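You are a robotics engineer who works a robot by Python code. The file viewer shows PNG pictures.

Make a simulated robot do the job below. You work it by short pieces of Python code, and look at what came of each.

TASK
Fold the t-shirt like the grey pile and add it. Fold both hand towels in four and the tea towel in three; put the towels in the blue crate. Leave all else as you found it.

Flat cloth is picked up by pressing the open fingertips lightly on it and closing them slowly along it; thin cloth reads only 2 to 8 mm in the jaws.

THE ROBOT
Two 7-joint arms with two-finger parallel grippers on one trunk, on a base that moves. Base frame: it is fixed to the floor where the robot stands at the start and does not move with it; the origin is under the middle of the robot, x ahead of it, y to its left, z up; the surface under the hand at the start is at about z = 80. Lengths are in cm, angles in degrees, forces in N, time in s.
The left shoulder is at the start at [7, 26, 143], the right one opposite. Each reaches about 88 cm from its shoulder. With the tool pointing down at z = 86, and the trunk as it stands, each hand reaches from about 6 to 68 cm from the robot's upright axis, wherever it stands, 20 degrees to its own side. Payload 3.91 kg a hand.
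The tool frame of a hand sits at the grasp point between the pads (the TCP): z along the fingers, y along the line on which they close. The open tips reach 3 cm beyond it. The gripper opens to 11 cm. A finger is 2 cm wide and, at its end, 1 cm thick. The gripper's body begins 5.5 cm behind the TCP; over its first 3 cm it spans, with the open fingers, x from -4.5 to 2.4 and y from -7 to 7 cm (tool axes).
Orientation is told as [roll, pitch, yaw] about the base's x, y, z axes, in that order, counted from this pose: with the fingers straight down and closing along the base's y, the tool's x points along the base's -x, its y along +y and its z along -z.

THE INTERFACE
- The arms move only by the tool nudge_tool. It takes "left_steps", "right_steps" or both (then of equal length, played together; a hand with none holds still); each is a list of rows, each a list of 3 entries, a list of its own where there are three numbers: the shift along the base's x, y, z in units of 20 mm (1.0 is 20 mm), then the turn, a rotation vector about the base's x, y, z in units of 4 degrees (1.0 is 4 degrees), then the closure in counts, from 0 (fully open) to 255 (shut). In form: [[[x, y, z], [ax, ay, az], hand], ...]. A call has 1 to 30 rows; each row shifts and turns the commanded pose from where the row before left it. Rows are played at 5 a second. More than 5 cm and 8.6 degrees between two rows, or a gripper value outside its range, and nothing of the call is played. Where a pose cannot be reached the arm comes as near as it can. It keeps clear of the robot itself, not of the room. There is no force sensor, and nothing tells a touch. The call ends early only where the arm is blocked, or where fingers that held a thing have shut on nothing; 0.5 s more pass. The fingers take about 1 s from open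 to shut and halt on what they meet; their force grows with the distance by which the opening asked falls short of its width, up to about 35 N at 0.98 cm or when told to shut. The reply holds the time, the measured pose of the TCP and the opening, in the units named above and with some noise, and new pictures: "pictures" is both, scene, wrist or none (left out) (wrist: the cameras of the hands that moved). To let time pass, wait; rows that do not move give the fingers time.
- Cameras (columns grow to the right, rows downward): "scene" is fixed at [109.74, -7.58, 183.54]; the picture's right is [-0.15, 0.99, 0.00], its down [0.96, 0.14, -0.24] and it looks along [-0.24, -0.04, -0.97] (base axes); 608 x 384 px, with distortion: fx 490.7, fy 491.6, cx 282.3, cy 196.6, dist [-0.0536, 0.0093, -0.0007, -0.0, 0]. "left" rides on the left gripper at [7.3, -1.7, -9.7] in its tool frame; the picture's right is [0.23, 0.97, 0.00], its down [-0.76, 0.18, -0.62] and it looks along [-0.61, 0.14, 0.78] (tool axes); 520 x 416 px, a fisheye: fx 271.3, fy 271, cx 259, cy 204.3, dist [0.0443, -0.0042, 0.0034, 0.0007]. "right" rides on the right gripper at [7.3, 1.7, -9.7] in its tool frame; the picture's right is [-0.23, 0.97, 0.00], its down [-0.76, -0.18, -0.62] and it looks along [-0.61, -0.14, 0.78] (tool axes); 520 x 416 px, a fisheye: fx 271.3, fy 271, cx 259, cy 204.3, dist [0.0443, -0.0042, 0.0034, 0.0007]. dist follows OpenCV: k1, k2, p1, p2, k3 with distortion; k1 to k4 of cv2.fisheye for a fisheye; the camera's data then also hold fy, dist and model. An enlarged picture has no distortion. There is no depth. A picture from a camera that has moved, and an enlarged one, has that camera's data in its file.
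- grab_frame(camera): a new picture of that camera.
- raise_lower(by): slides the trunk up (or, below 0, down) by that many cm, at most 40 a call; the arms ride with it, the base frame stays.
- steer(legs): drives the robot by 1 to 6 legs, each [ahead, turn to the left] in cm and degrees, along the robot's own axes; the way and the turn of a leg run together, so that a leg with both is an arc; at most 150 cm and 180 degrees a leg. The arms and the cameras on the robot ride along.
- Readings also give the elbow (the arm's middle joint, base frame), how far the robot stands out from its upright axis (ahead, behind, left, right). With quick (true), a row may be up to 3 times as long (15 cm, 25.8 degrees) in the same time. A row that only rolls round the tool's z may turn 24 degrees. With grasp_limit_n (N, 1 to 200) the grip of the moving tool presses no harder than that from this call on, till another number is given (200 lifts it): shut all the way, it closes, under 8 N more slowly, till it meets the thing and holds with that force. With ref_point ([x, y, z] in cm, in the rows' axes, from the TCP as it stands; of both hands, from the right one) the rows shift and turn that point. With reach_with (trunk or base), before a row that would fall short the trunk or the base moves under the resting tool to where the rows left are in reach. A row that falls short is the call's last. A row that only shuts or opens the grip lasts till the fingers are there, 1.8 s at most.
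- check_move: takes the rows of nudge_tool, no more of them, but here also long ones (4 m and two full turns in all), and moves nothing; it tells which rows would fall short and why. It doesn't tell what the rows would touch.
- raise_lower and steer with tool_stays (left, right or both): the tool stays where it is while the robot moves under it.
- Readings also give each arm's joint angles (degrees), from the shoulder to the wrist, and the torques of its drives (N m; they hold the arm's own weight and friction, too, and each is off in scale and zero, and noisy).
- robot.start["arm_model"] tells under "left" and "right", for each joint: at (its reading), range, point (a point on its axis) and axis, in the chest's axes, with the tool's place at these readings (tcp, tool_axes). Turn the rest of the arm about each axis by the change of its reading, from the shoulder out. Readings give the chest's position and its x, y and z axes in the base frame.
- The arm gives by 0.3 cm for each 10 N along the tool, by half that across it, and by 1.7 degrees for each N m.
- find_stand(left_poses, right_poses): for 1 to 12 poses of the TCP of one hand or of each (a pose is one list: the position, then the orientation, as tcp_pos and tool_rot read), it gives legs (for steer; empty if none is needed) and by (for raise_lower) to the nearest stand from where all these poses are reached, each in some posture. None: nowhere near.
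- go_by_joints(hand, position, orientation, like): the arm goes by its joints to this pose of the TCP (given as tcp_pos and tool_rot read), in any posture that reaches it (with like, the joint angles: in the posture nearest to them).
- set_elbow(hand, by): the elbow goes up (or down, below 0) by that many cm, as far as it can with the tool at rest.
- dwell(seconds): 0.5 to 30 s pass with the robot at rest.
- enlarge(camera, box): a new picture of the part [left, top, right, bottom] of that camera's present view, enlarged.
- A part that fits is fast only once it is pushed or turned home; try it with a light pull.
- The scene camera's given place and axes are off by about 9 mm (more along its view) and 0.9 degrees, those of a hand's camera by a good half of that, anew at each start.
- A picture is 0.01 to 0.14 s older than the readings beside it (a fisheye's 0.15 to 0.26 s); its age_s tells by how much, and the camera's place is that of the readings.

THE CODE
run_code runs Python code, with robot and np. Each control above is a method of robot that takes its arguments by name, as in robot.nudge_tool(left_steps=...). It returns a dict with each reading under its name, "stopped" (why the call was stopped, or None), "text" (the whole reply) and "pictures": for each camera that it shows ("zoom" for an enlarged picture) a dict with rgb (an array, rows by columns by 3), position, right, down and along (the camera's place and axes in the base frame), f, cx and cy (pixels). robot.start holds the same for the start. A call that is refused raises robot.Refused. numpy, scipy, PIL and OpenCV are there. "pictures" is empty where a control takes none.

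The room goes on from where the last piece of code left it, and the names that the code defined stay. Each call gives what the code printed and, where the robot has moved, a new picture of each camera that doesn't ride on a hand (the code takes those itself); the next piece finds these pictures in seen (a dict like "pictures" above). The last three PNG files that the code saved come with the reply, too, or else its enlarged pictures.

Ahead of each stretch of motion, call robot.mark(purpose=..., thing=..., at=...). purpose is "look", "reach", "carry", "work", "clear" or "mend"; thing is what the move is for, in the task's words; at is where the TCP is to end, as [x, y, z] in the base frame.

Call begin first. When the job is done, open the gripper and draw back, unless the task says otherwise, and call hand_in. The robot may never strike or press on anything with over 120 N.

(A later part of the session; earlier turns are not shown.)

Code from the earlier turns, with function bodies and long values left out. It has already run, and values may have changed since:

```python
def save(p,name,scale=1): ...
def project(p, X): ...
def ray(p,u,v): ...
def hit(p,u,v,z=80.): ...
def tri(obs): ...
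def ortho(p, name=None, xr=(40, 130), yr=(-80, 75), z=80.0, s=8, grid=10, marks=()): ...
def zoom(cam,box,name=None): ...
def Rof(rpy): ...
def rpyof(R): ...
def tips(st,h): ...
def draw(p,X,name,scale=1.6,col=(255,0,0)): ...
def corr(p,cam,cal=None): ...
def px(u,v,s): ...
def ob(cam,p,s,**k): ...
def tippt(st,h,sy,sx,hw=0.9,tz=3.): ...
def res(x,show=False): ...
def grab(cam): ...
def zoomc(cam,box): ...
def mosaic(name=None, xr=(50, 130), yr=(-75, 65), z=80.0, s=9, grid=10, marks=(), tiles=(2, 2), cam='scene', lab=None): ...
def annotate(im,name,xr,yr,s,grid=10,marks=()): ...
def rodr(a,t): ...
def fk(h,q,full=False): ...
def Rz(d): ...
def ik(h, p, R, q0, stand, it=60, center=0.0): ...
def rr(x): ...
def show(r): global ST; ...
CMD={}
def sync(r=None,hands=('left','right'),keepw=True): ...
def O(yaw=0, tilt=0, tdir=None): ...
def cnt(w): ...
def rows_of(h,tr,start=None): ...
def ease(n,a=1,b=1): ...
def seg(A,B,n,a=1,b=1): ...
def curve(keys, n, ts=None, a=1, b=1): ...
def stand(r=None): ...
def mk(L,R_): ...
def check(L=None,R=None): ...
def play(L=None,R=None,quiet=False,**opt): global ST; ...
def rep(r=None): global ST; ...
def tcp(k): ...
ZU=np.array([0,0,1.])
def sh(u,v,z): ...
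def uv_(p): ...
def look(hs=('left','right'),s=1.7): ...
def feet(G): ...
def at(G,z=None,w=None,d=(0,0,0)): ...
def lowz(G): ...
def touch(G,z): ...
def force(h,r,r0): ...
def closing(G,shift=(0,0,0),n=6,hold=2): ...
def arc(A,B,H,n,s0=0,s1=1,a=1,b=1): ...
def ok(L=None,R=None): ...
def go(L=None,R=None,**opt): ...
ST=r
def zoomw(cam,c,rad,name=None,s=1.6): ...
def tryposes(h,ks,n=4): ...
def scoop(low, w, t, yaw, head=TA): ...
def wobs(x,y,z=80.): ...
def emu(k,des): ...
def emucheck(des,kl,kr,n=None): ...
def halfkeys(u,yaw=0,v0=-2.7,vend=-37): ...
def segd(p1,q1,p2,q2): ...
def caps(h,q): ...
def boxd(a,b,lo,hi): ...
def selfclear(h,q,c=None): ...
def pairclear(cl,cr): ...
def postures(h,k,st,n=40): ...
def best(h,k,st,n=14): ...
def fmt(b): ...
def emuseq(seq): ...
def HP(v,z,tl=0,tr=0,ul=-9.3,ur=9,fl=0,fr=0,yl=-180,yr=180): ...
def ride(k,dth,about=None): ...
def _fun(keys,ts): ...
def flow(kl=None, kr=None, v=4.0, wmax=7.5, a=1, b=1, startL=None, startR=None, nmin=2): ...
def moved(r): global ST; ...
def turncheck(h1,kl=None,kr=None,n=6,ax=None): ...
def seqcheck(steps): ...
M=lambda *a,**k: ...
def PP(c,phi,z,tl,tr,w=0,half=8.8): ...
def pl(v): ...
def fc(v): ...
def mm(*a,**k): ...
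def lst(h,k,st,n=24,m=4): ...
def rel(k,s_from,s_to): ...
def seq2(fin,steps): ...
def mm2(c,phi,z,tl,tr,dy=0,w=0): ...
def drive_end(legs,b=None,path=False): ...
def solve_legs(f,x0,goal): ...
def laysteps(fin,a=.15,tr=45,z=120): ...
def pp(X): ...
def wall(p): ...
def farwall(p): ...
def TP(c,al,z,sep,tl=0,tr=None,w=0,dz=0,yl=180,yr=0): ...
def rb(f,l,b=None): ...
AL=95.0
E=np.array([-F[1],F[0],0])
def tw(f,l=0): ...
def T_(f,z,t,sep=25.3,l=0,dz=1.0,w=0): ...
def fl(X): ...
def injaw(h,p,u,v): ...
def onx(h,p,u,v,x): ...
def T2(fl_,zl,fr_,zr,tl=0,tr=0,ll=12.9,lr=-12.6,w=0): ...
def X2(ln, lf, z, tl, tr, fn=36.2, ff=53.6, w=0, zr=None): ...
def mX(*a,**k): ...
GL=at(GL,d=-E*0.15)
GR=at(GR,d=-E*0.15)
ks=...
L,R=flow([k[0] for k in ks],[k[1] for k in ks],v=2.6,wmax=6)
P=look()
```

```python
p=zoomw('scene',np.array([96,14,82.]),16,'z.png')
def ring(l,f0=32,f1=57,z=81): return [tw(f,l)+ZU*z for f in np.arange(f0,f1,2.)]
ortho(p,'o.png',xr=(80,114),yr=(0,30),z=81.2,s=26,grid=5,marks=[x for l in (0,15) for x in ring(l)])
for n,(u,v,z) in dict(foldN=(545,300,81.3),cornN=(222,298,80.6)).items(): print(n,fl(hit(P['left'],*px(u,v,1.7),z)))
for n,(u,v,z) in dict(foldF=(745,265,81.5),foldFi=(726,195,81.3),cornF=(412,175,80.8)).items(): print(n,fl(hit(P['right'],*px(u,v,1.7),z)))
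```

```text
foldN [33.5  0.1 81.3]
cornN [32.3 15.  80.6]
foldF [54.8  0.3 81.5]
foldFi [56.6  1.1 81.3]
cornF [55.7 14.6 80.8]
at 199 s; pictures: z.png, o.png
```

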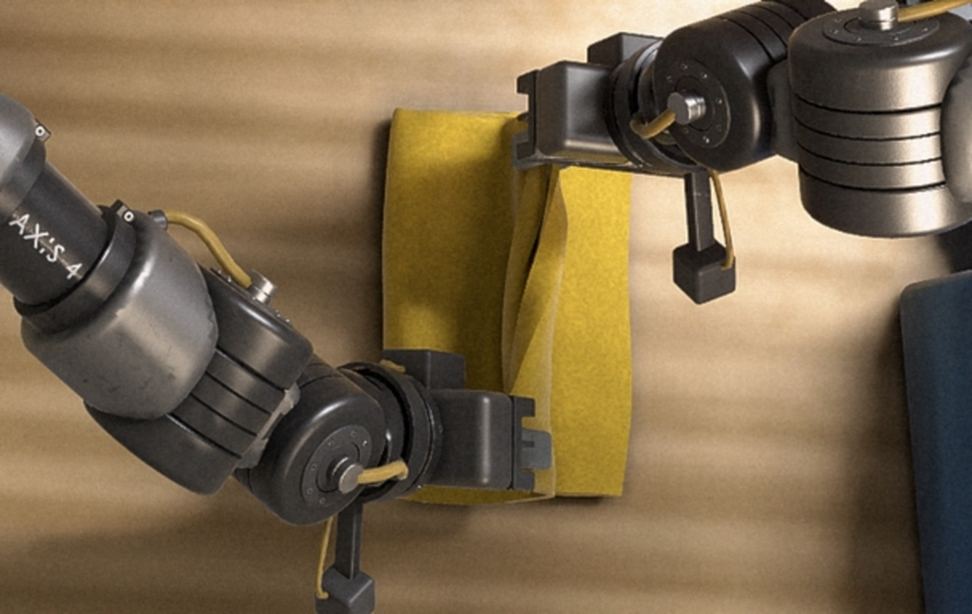

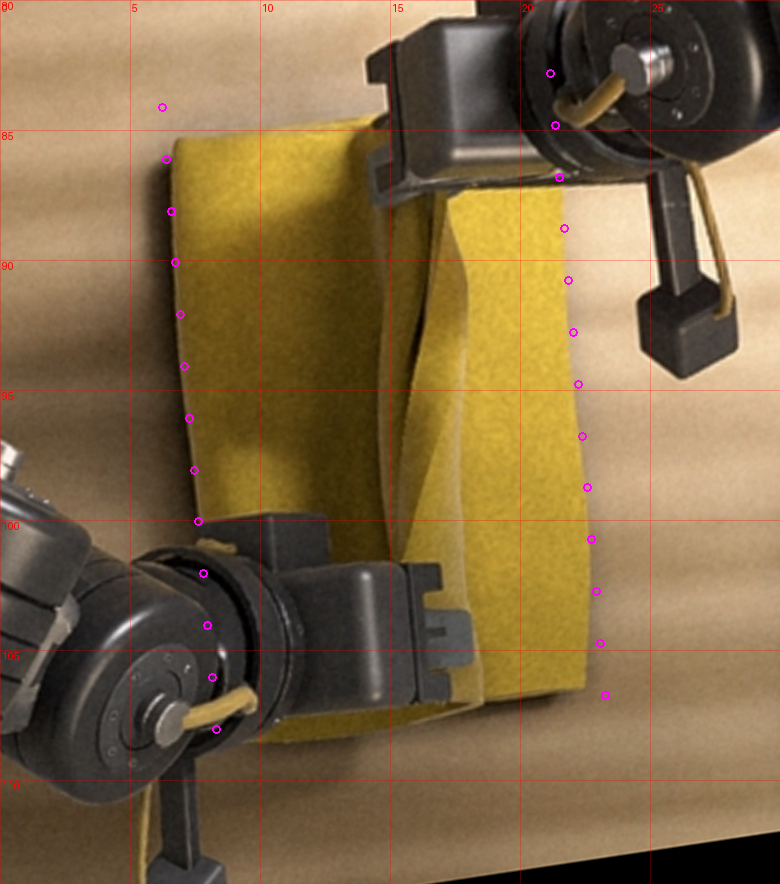

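```python
k1=X2(10.3,9.9,83.1,-15,45,36.2,53.6,zr=83.4)
L1,R1=flow([k1[0]],[k1[1]],v=1.5)
ks=[X2(11.3,10.9,83.2,-15,46,36.2,53.6,w=2.6,zr=84.0),X2(13.2,12.6,83.2,-15,48,36.2,53.6,w=3.0,zr=84.2),X2(15.8,14.0,83.4,-15,52,36.2,53.4,w=3.0,zr=84.6),X2(17,14.3,87,-15,54,36.2,53.0,w=3,zr=88)]
L2,R2=flow([k[0] for k in ks],[k[1] for k in ks],v=1.5,startL=k1[0],startR=k1[1])
print(len(L1),len(L2),ok(L1+L2,R1+R2))
for k in ks: print(lowz(k[0]),lowz(k[1]))
print(lowz(k1[0]),lowz(k1[1]))
```

```text
4 9 True
0.46587428118453744 1.2948116406095724
0.5176380902050416 1.486289650954789
0.5176380902050416 1.5760215072134443
0.5176380902050416 1.6180339887498951
0.1294095225512604 0.35355339059327395
at 199 s; pictures: scene
```

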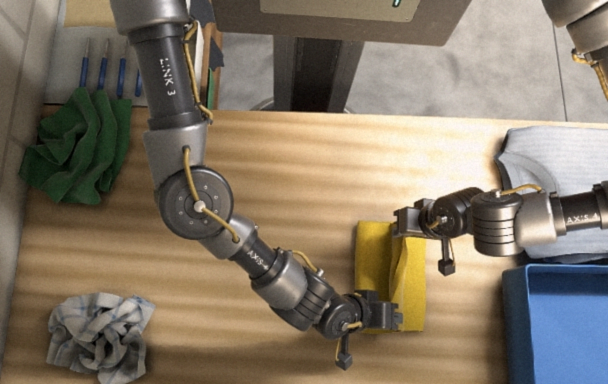

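```python
r=go(L1,R1)
P=look()
p=zoomw('scene',np.array([96,14,82.]),16)
ortho(p,'o.png',xr=(80,114),yr=(0,30),z=81.2,s=26,grid=5,marks=[x for l in (0,15) for x in ring(l)])
```

```text
t 199.9 stopped None base [53.11, -6.51, 4.9] chest z 136.23
  left tip [87.37 16.8  83.06] err [-0.05 -0.07 -0.04] rot [14.7, 0.1, -175.0] w 0.72 
      q [68.3, 40.7, -117.7, 113.0, -40.8, -24.1, -30.0] elb [83.8, 44.7, 123.6] tq [21.11, 4.15, 7.25, 3.07, 0.3, 0.29, -0.09]
  right tip [104.67  18.02  83.39] err [-0.12  0.04 -0.01] rot [-45.0, 0.2, -175.1] w 0.79 
      q [60.5, -13.3, -112.2, 36.7, -21.1, 19.6, -31.3] elb [92.3, -17.9, 117.4] tq [24.84, -4.26, 5.14, 1.46, 1.96, 0.17, 0.07]
at 200 s; pictures: scene, l.png, r.png, o.png
```

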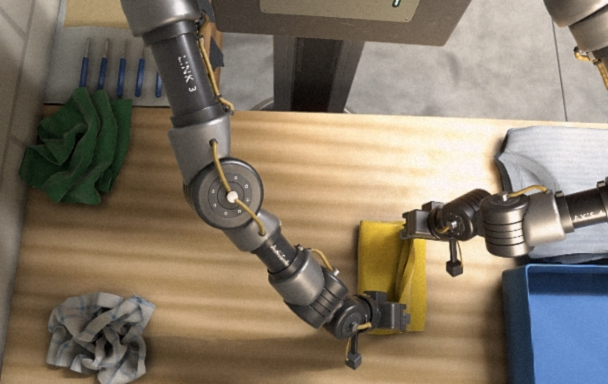

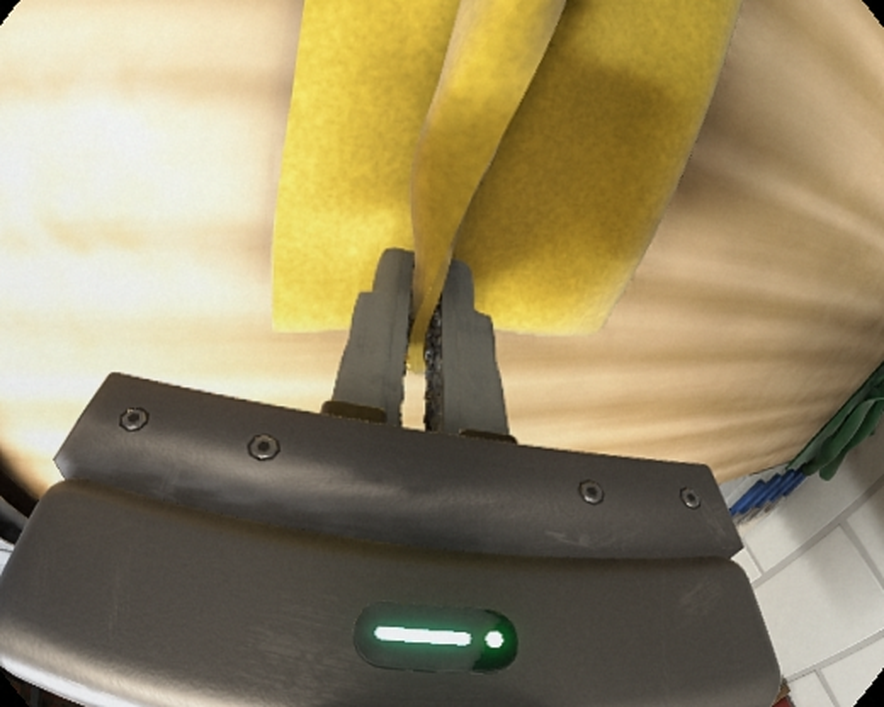

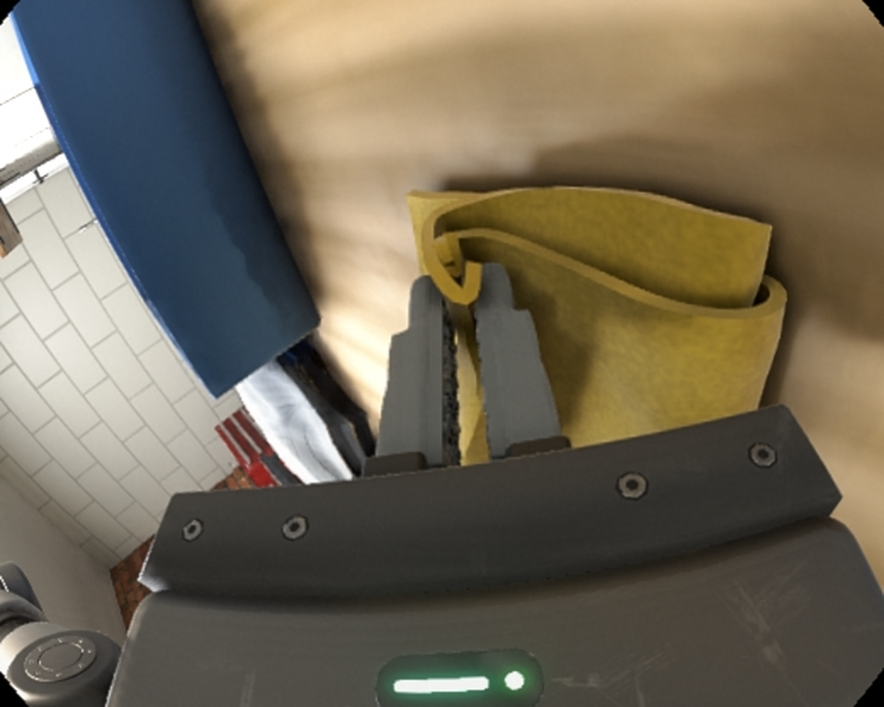

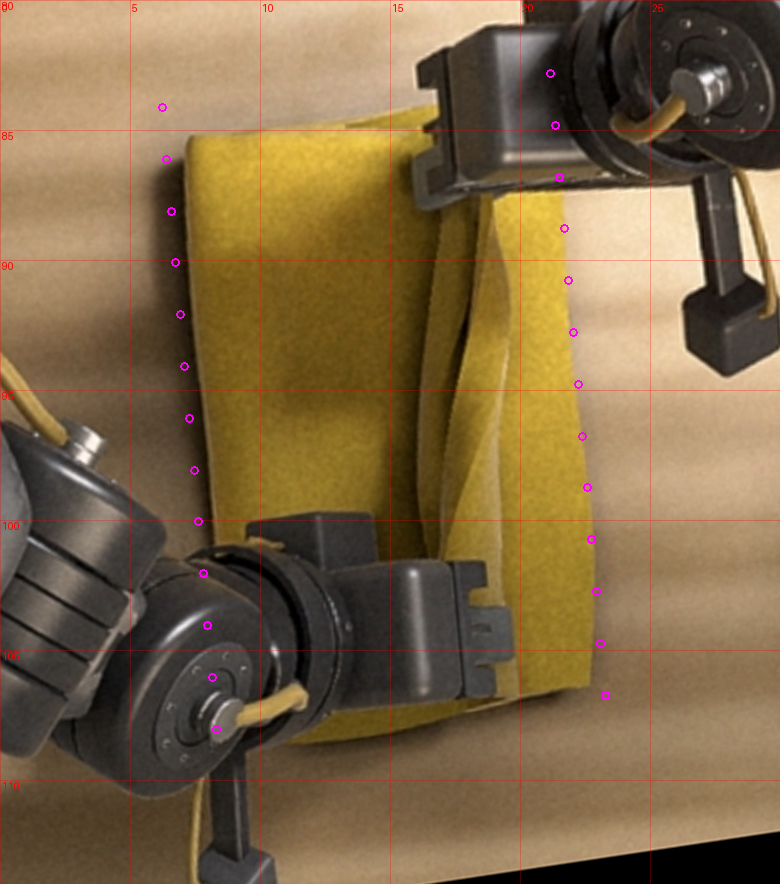

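```python
rep()
robot.mark(purpose='clear',thing='yellow hand towel',at=list(map(float,tcp(L2[-1]))))
r=go(L2,R2)
P=look()
p=zoomw('scene',np.array([96,14,82.]),16)
ortho(p,'o.png',xr=(80,114),yr=(0,30),z=81.2,s=26,grid=5,marks=[x for l in (0,15) for x in ring(l)])
```

```text
t 199.9 stopped None base [53.11, -6.51, 4.9] chest z 136.23
  left tip [87.37 16.8  83.06] err [-0.05 -0.07 -0.04] rot [14.7, 0.1, -175.0] w 0.72 
      q [68.3, 40.7, -117.7, 113.0, -40.8, -24.1, -30.0] elb [83.8, 44.7, 123.6] tq [21.11, 4.15, 7.25, 3.07, 0.3, 0.29, -0.09]
  right tip [104.67  18.02  83.39] err [-0.12  0.04 -0.01] rot [-45.0, 0.2, -175.1] w 0.79 
      q [60.5, -13.3, -112.2, 36.7, -21.1, 19.6, -31.3] elb [92.3, -17.9, 117.4] tq [24.84, -4.26, 5.14, 1.46, 1.96, 0.17, 0.07]
t 202.2 stopped None base [53.11, -6.51, 4.9] chest z 136.24
  left tip [86.78 23.52 86.94] err [-0.05 -0.03 -0.06] rot [15.2, 0.1, -174.9] w 3.12 
      q [74.3, 52.6, -119.1, 117.8, -41.9, -18.5, -35.9] elb [79.3, 50.1, 128.0] tq [20.57, 3.2, 8.36, 2.45, 0.39, -0.06, -0.05]
  right tip [103.78  22.33  87.98] err [-0.03  0.01 -0.02] rot [-54.0, 0.1, -175.2] w 2.88 
      q [60.5, -13.0, -107.0, 40.6, -17.0, 19.5, -31.4] elb [92.5, -18.0, 117.6] tq [22.79, -5.91, 5.36, 1.44, 1.78, 0.55, 0.01]
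at 202 s; pictures: scene, l.png, r.png, o.png
```

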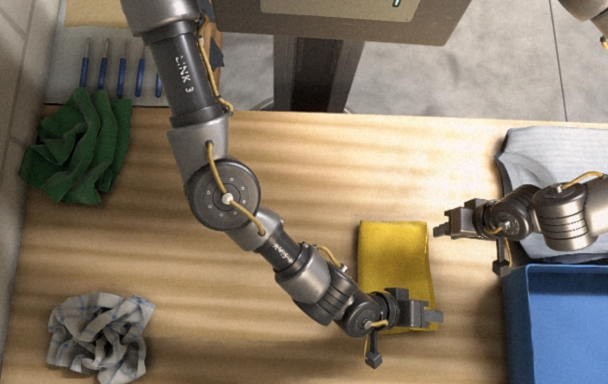

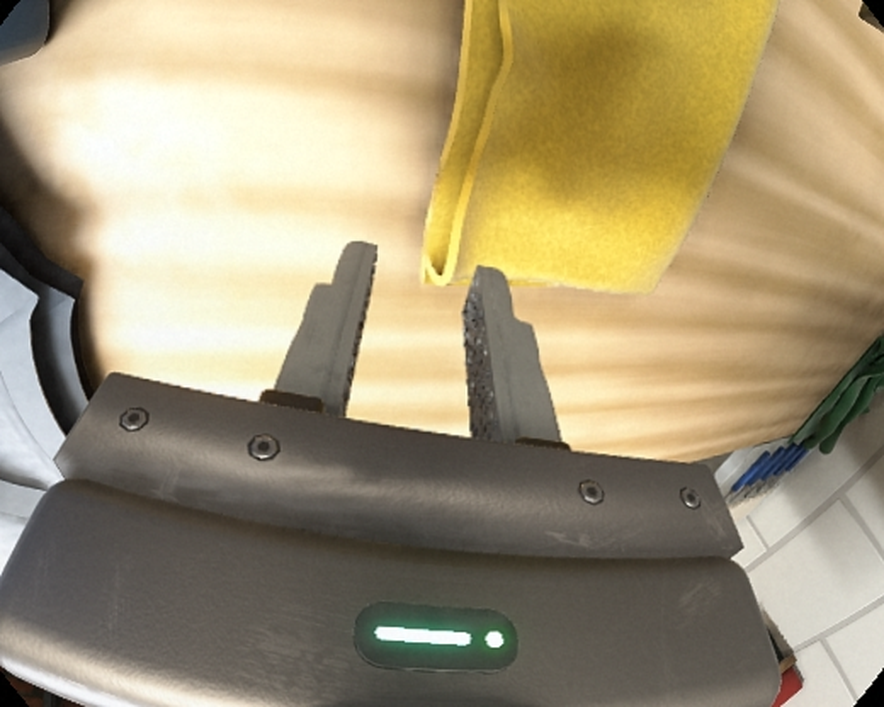

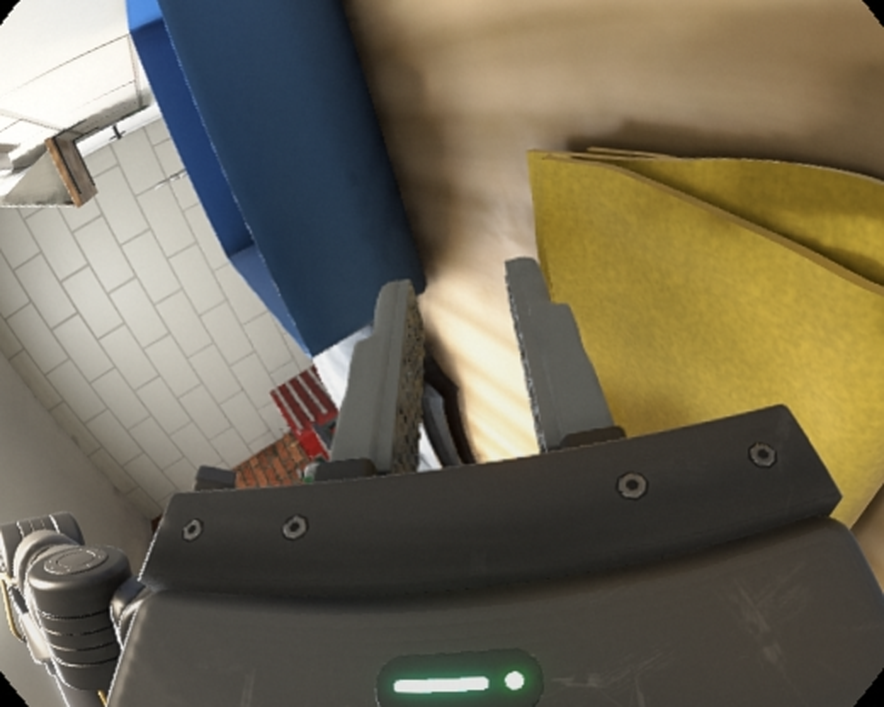

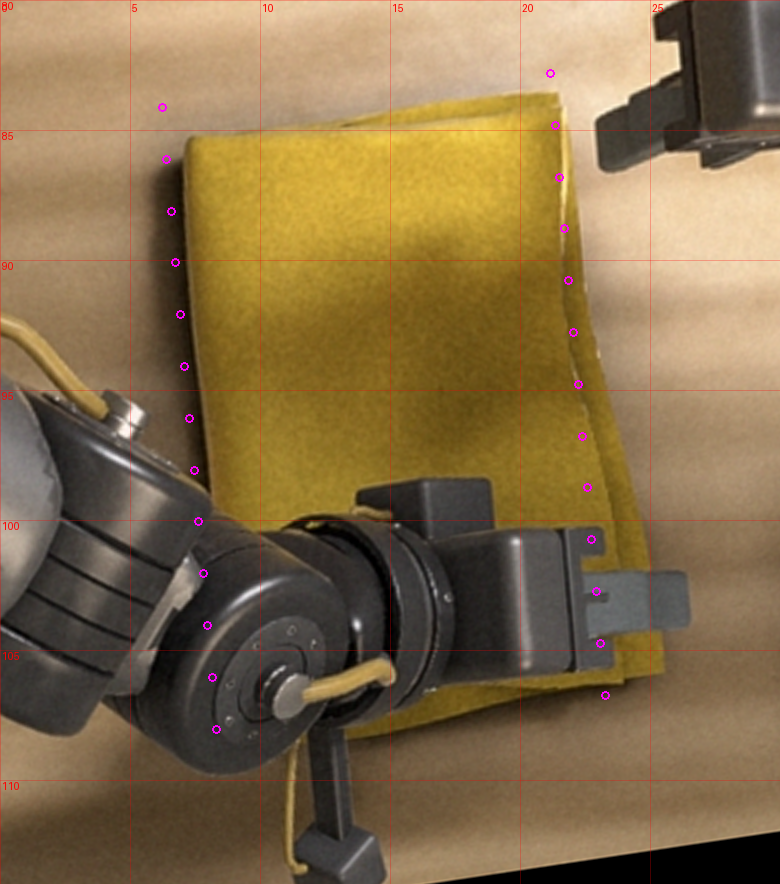

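```python
CC=np.array([105.5,58.3,0]); CU=np.array([np.cos(np.radians(6.6)),np.sin(np.radians(6.6)),0]); CV=np.array([-CU[1],CU[0],0])
def cr(u,v,z): return CC+CU*u+CV*v+ZU*z
```

```text
at 202 s; pictures: none, as the robot has not moved
```

```python
def KS(f,l,z,t,w,al=None,yaw0=-270):
    al=AL if al is None else al
    return (tw(f,l)+ZU*z,O(al+yaw0,t,al),w)
def spinegrasp(f,l_up,w0=5.0,h=1.3,wend=1.6,n=6,mk_=KS):
    # upper pad tip rests at (l_up, 80+h); lower finger slides on the table; tilt grows as the jaws shut
    out=[]
    for w in np.linspace(w0,wend,n+1):
        t=np.degrees(np.arcsin(min(h/(w+1.0),0.6))); c,s=np.cos(np.radians(t)),np.sin(np.radians(t))
        out.append(mk_(f,l_up-w/2*c,80+h-w/2*s,t,w))
    return out
SG=spinegrasp(44.5,5.1)
for k in SG: print(fl(k[0]),round(np.degrees(np.arccos(-k[1][2,2])),1),k[2],round(k[0][2]-lowz(k),2))
RH=(rb(42,-30)+ZU*100,O(AL+90,10,AL),4)
def cratekeys(dirn,t=30,z0=0,off=0):
    if dirn=='u': P_=lambda a,z:cr(a,off,z+z0); al=6.6
    else: P_=lambda a,z:cr(off,a+1.2,z+z0); al=96.6
    return [(P_(a,z),O(al-270,tt,al),0) for a,z,tt in [(9,108,20),(12,95,20),(10.5,91,24),(6.5,86.5,28),(2,82,t)]]
for hd in (4.9,-10):
  for dirn in 'uv':
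    st=[('m',at(SG[0],88),RH)]
    if hd!=4.9: st+=[('t',hd,3)]
    st+=[('m',SG[0],RH),('m',SG[-1],RH),('m',at(SG[-1],106,d=E*8),RH)]+[('m',k,RH) for k in cratekeys(dirn)]
    print(hd,dirn,seqcheck(st))
```

```text
[44.5  2.7 80.8] 12.5 5.0 80.11
[44.5  2.9 80.8] 13.8 4.433333333333334 80.12
[44.5  3.2 80.8] 15.5 3.8666666666666667 80.13
[44.5  3.5 80.8] 17.6 3.3 80.15
[44.5  3.8 80.8] 20.4 2.7333333333333334 80.17
[44.5  4.1 80.9] 24.2 2.166666666666667 80.21
[44.5  4.4 80.9] 30.0 1.6 80.25
4.9 u every row is in reach
4.9 v left hand would fall short: row 6, 7, 8, 9 (row 6: joint 3 at its end; short by 3.4 cm and 0.0 degrees; other posture ok)
-10 u every row is in reach
-10 v every row is in reach
at 202 s; pictures: scene
```

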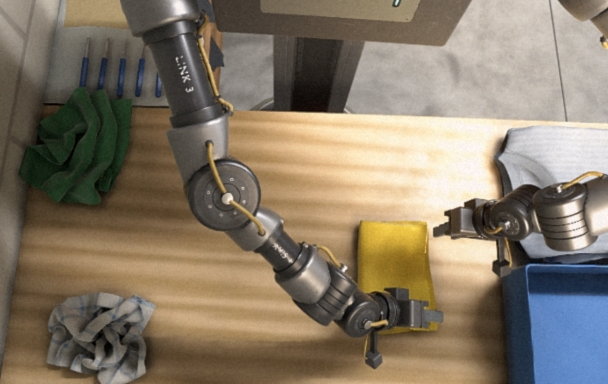

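```python
pg=zoomw('scene',np.array([76,-57,82.]),15,'g.png',s=2.0)
ortho(pg,'go.png',xr=(58,94),yr=(-74,-40),z=81.5,s=28,grid=5)
pt=zoomw('scene',np.array([117,-43,82.]),13,'t.png',s=2.0)
```

```text
at 202 s; pictures: g.png, go.png, t.png
```

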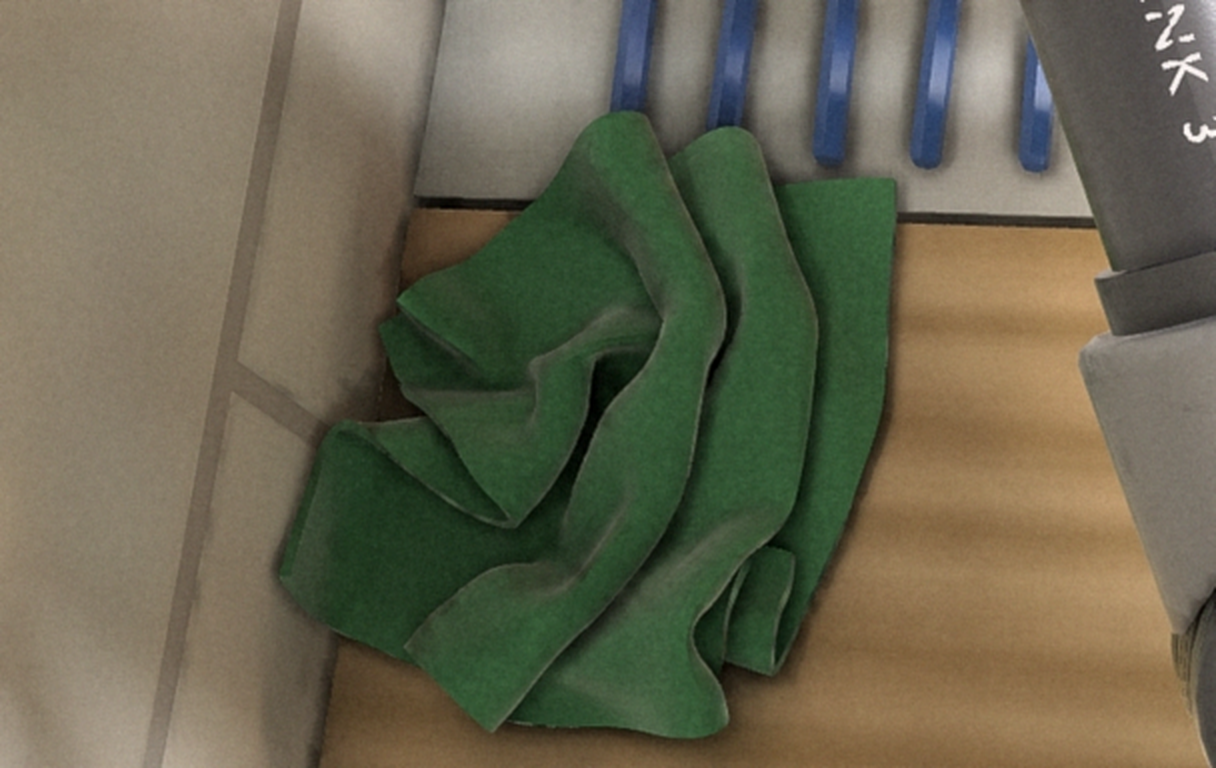

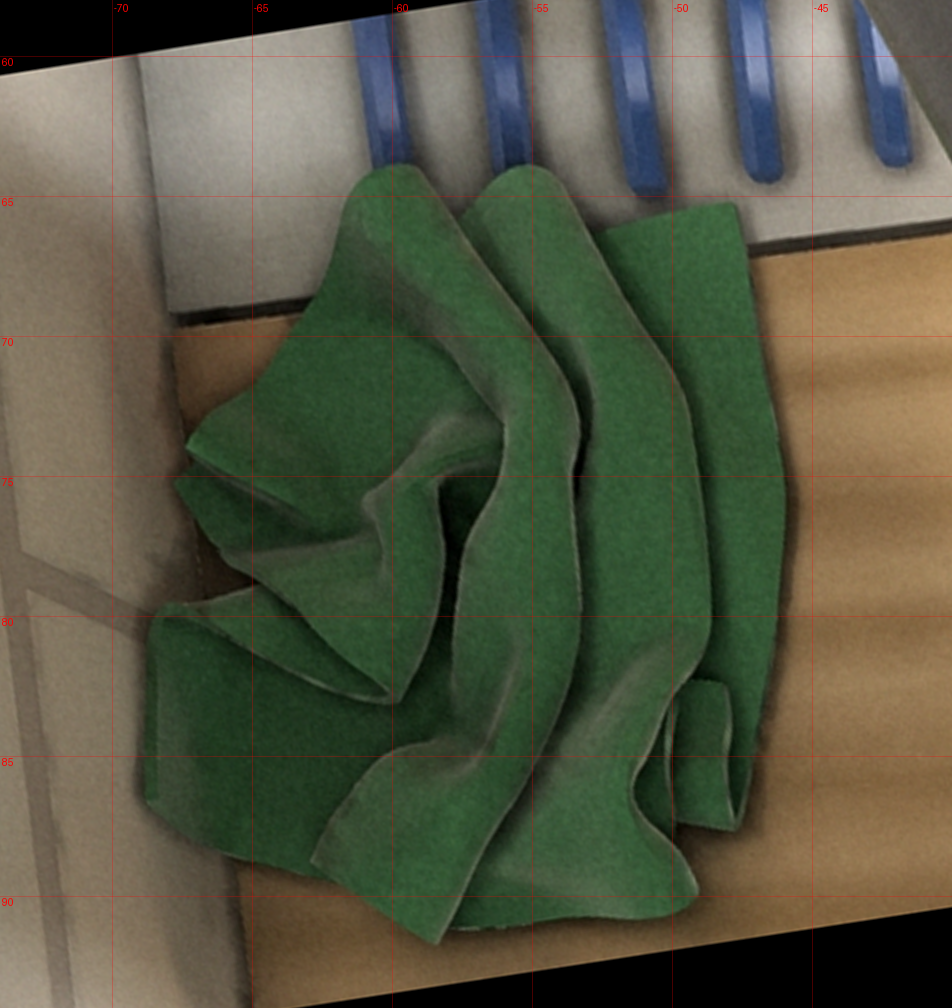

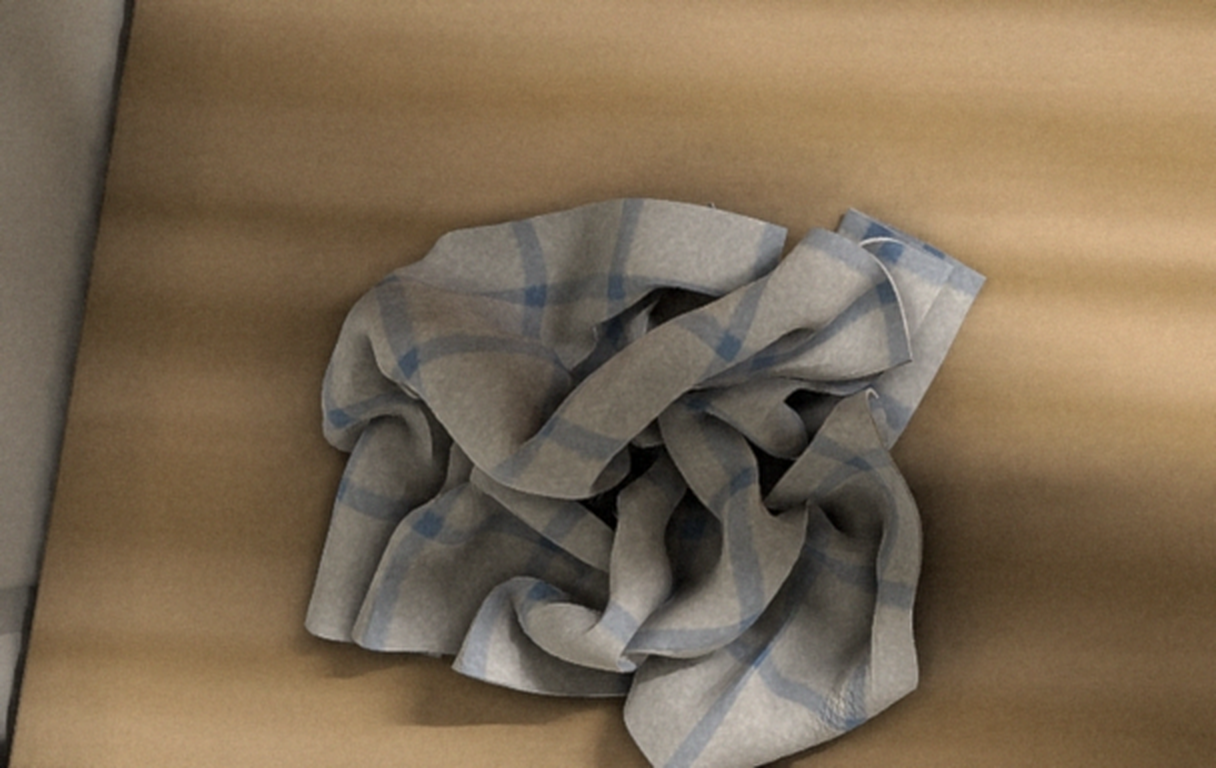

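```python
def roll(L=None,R=None,st=None,q0=None,every=3,pr=True):
    st=st or stand(); q=dict(q0) if q0 else {h:np.array(ST[h+'_joint angles'],float) for h in('left','right')}
    n=max(len(L or []),len(R or [])); worst=99; ww=99
    for i in range(n):
        el={}
        for h,tr in(('left',L),('right',R)):
            if tr:
                k=tr[min(i,len(tr)-1)]; q[h],e,a,pts=ik(h,tcp(k),k[1],q[h],st)
            else:
                e=a=0; pts=fk(h,q[h],True)[2]@Rz(st[2]).T+np.array([st[0],st[1],st[3]])
            el[h]=(pts[3],e,a)
        pc=pairclear(caps('left',q['left']),caps('right',q['right'])); worst=min(worst,pc); ww=min(ww,wall(el['right'][0]))
        if pr and (i%every==every-1 or i==n-1):
            print(i,'pair %.1f'%pc,' '.join('%s elb %s q %s sc %.1f e %.1f'%(h[0],np.round(el[h][0]).astype(int).tolist(),np.round(q[h]).astype(int).tolist(),selfclear(h,q[h]),el[h][1]) for h in q),'wall %.1f'%wall(el['right'][0]))
    print('worst pair %.1f wall %.1f'%(worst,ww)); return q
kr=[(tw(52,5)+ZU*93,O(170,38,95),3.5),(rb(54,-12)+ZU*96,O(120,15,60),4.5),(rb(56,-26)+ZU*96,O(65,8,-25),5)]
_,R=flow(None,kr,v=4)
kl=[KS(39,11,88.5,-4,4),at(SG[0],85.0)]
L,_=flow(kl,None,v=3)
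L=[CMD['left']]*max(0,len(R)-len(L)-1)+L
print(len(L),len(R),ok(L,R)); q=roll(L,R)
```

```text
19 20 True
2 pair 13.5 l elb [79, 50, 128] q [74, 52, -119, 118, -42, -18, -36] sc 6.2 e 0.0 r elb [97, -24, 122] q [68, -3, -102, 64, -31, 4, -17] sc 2.4 e 0.0 wall 41.1
5 pair 19.9 l elb [79, 50, 128] q [74, 52, -119, 118, -42, -18, -36] sc 6.2 e 0.0 r elb [99, -33, 125] q [73, 10, -98, 85, -45, -9, 6] sc 4.4 e 0.0 wall 32.8
8 pair 29.9 l elb [79, 50, 128] q [74, 52, -119, 118, -42, -18, -36] sc 6.2 e 0.0 r elb [99, -40, 127] q [76, 22, -96, 96, -57, -15, 28] sc 6.1 e 0.0 wall 25.3
11 pair 36.2 l elb [80, 49, 128] q [75, 51, -119, 118, -44, -19, -33] sc 6.1 e 0.0 r elb [98, -44, 129] q [79, 27, -96, 98, -67, -16, 47] sc 6.8 e 0.0 wall 21.9
14 pair 29.9 l elb [91, 38, 129] q [80, 28, -119, 114, -61, -21, -7] sc 5.8 e 0.0 r elb [97, -46, 130] q [79, 31, -95, 97, -72, -18, 65] sc 7.4 e 0.0 wall 19.4
17 pair 20.5 l elb [95, 24, 127] q [78, 6, -120, 92, -70, -13, -2] sc 4.0 e 0.0 r elb [97, -47, 130] q [80, 32, -95, 93, -78, -17, 83] sc 7.5 e 0.0 wall 19.0
19 pair 19.9 l elb [95, 23, 126] q [77, 4, -121, 89, -71, -13, -2] sc 3.7 e 0.0 r elb [97, -46, 130] q [80, 32, -95, 91, -80, -17, 89] sc 7.4 e 0.0 wall 19.2
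worst pair 11.3 wall 18.9
at 202 s; pictures: scene
```

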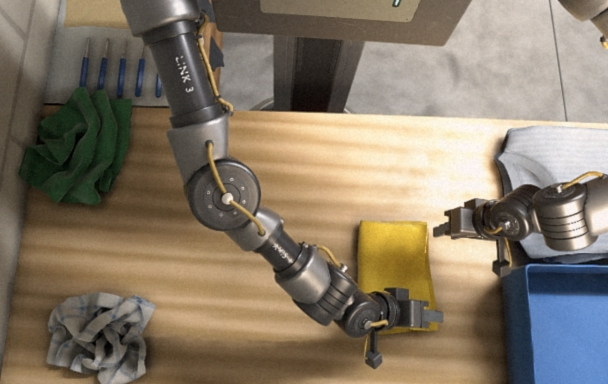

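```python
L,_=flow(kl,None,v=2.2); L=[CMD['left']]*max(0,len(R)-len(L)-1)+L
q=roll(L,R,pr=False)
robot.mark(purpose='reach',thing='folded yellow hand towel',at=list(map(float,tcp(L[-1]))))
r=go(L,R)
P=look()
ortho(P['left'],'o.png',xr=(82,114),yr=(-4,30),z=81.3,s=26,grid=5,marks=[np.r_[x[:2],81.3] for x in feet(SG[0])])
```

```text
worst pair 11.3 wall 18.9
t 206.4 stopped None base [53.11, -6.51, 4.9] chest z 136.45
  left tip [96.26  9.91 84.97] err [-0.09 -0.07 -0.03] rot [-12.7, 0.0, -174.8] w 4.82 
      q [76.7, 4.3, -119.9, 88.4, -71.8, -13.4, -2.7] elb [94.5, 23.1, 126.2] tq [29.54, -1.72, 8.59, 0.83, -0.31, -0.21, -0.07]
  right tip [111.09 -27.62  95.94] err [-0.03  0.02 -0.06] rot [-8.0, 0.2, 64.9] w 4.9 
      q [85.7, 30.3, -106.4, 92.1, -72.0, -12.3, 91.7] elb [97.8, -45.6, 133.0] tq [23.65, 0.62, 7.49, 1.16, 0.13, -0.14, 0.06]
at 206 s; pictures: scene, l.png, r.png, o.png
```

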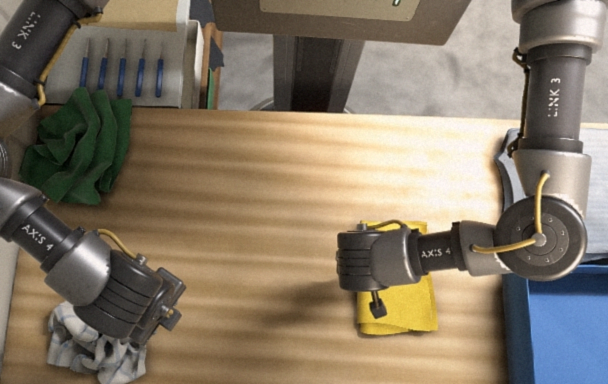

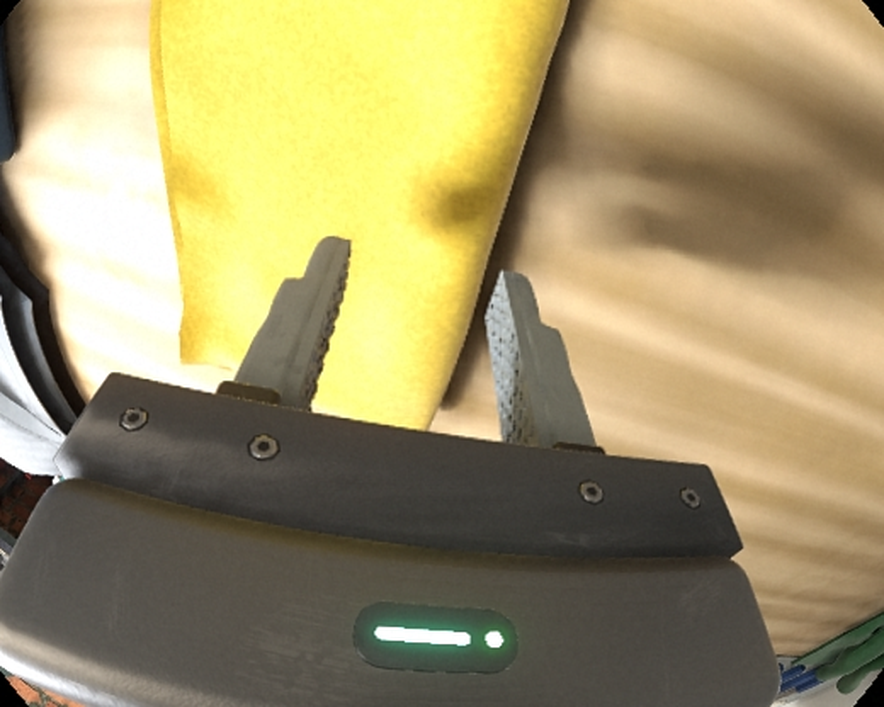

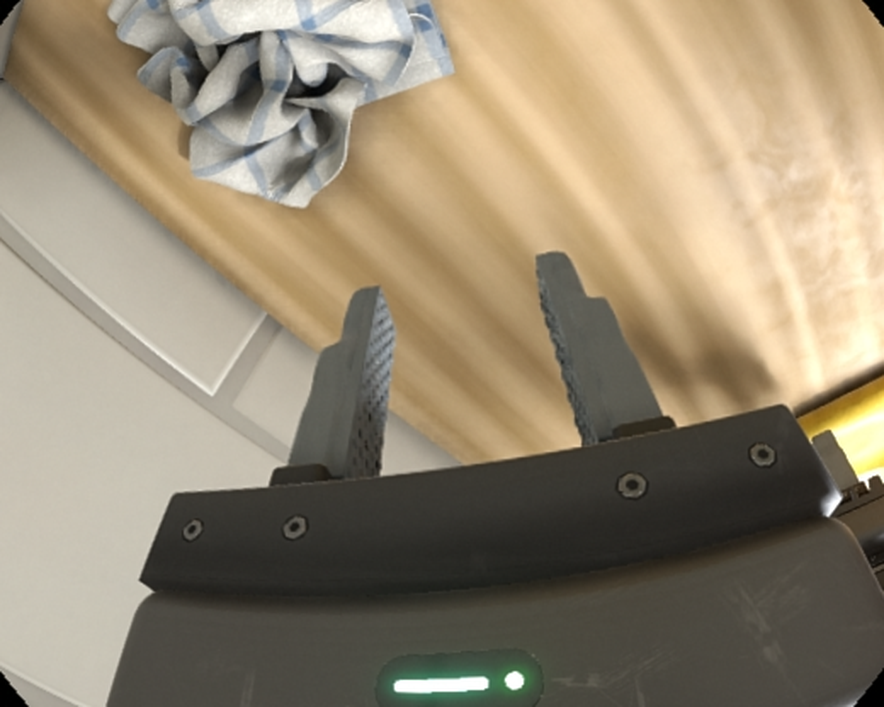

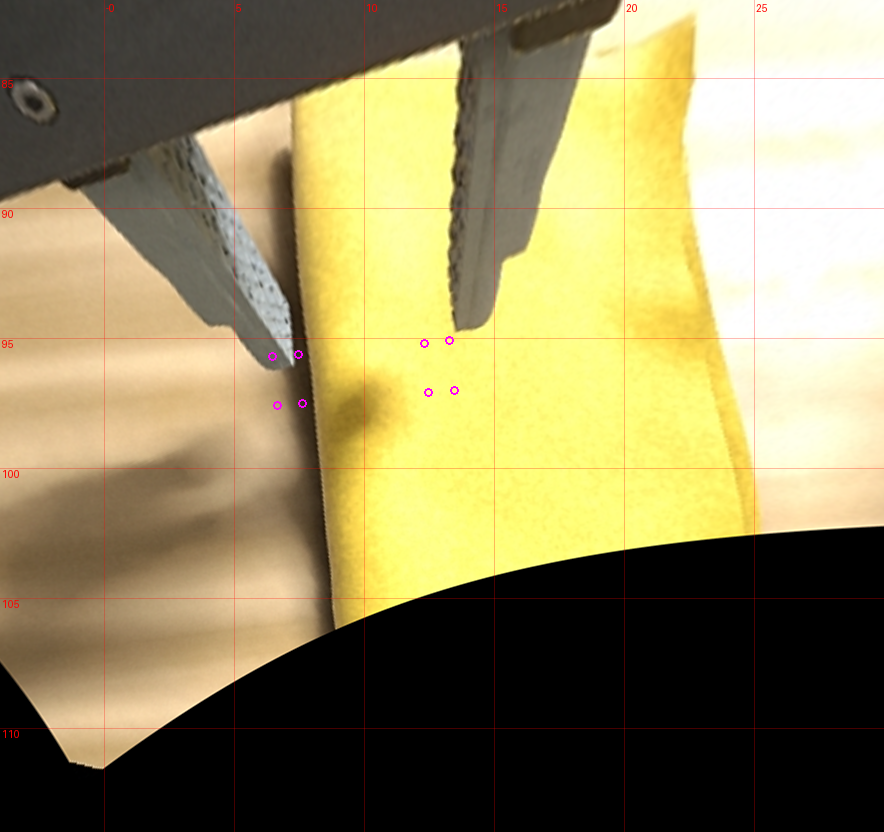

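```python
SG=spinegrasp(44.6,5.1,h=1.25)
robot.mark(purpose='reach',thing='folded yellow hand towel',at=list(map(float,tcp(SG[0]))))
L,_=flow([SG[0]],None,v=2)
L+=SG[1:]+[at(SG[-1],w=0.6),at(SG[-1],w=0),at(SG[-1],w=0)]
r=go(L)
P=look(('left',))
zoomw('scene',np.array([96,14,82.]),18,'z.png')
```

```text
t 209.9 stopped None base [53.11, -6.51, 4.9] chest z 136.44
  left tip [96.22 11.61 80.96] err [-0.08 -0.11  0.1 ] rot [-28.8, -0.1, -175.1] w 0.91 
      q [69.6, -8.4, -127.4, 66.8, -80.1, -10.3, -6.1] elb [92.7, 14.8, 121.8] tq [25.47, -4.23, 5.88, 0.44, -0.1, -0.19, -0.01]
  right tip [111.06 -27.61  95.96] err [-0.06  0.03 -0.04] rot [-8.0, 0.2, 65.0] w 4.9 
      q [85.7, 30.3, -106.4, 92.1, -72.0, -12.4, 91.6] elb [97.9, -45.6, 133.0] tq [25.07, 0.28, 7.81, 1.07, 0.16, -0.09, 0.04]
at 210 s; pictures: scene, l.png, z.png
```

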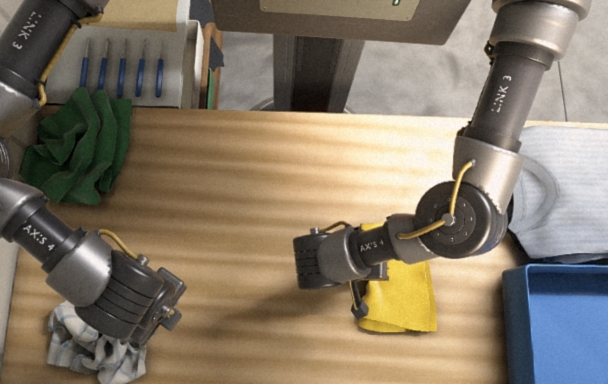

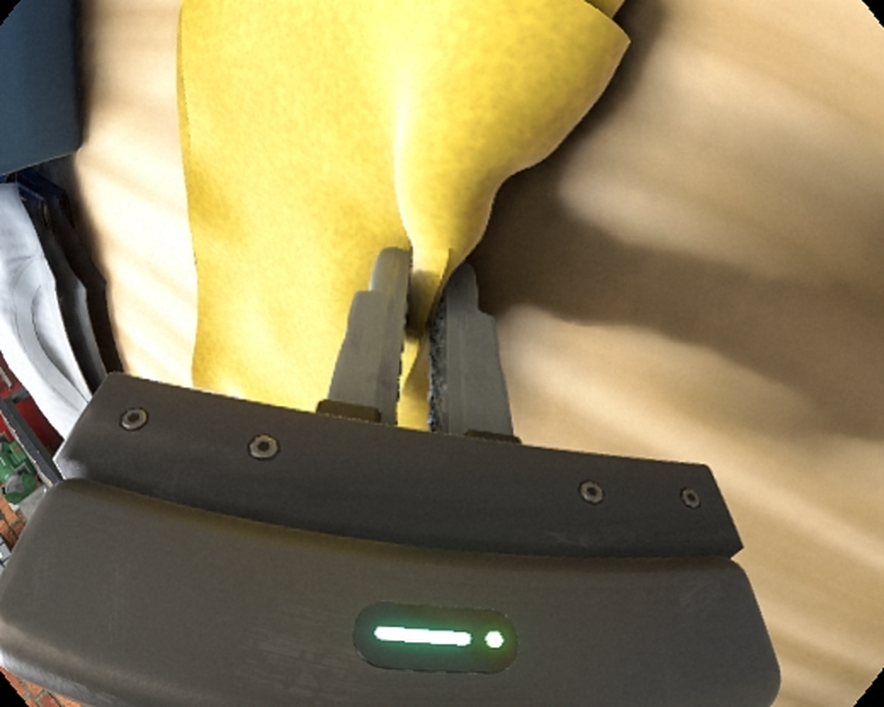

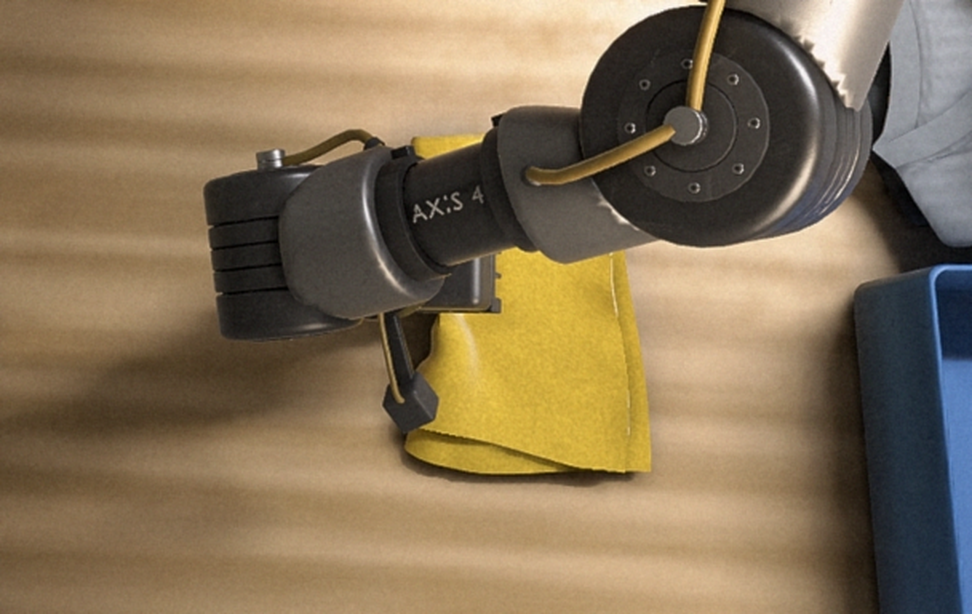

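```python
kl=[KS(44.6,5.5,85,30,0),KS(44.8,10,93,30,0),(tw(46,16)+ZU*104,O(170,30,80),0),(np.array([99,27,108.]),O(155,30,65),0)]
L,_=flow(kl,None,v=3)
robot.mark(purpose='carry',thing='folded yellow hand towel',at=list(map(float,tcp(L[-1]))))
r=go(L)
P=look()
zoomw('scene',np.array([99,27,100.]),20,'z.png')
```

```text
t 213.0 stopped None base [53.11, -6.51, 4.9] chest z 136.28
  left tip [ 98.91  26.96 107.97] err [-0.09 -0.04 -0.03] rot [-30.3, -0.1, 154.9] w 0.89 
      q [114.6, 14.7, -134.6, 124.3, -74.9, -8.9, -17.7] elb [92.0, 30.2, 149.8] tq [28.14, -1.27, 6.04, -0.42, -1.08, -0.38, -0.17]
  right tip [111.13 -27.64  95.96] err [ 0.01 -0.   -0.04] rot [-8.0, 0.2, 65.0] w 4.9 
      q [85.9, 30.4, -106.3, 92.3, -72.2, -12.2, 91.7] elb [97.8, -45.6, 133.0] tq [24.41, 0.52, 7.78, 1.08, 0.1, -0.05, 0.1]
at 214 s; pictures: scene, l.png, r.png, z.png
```

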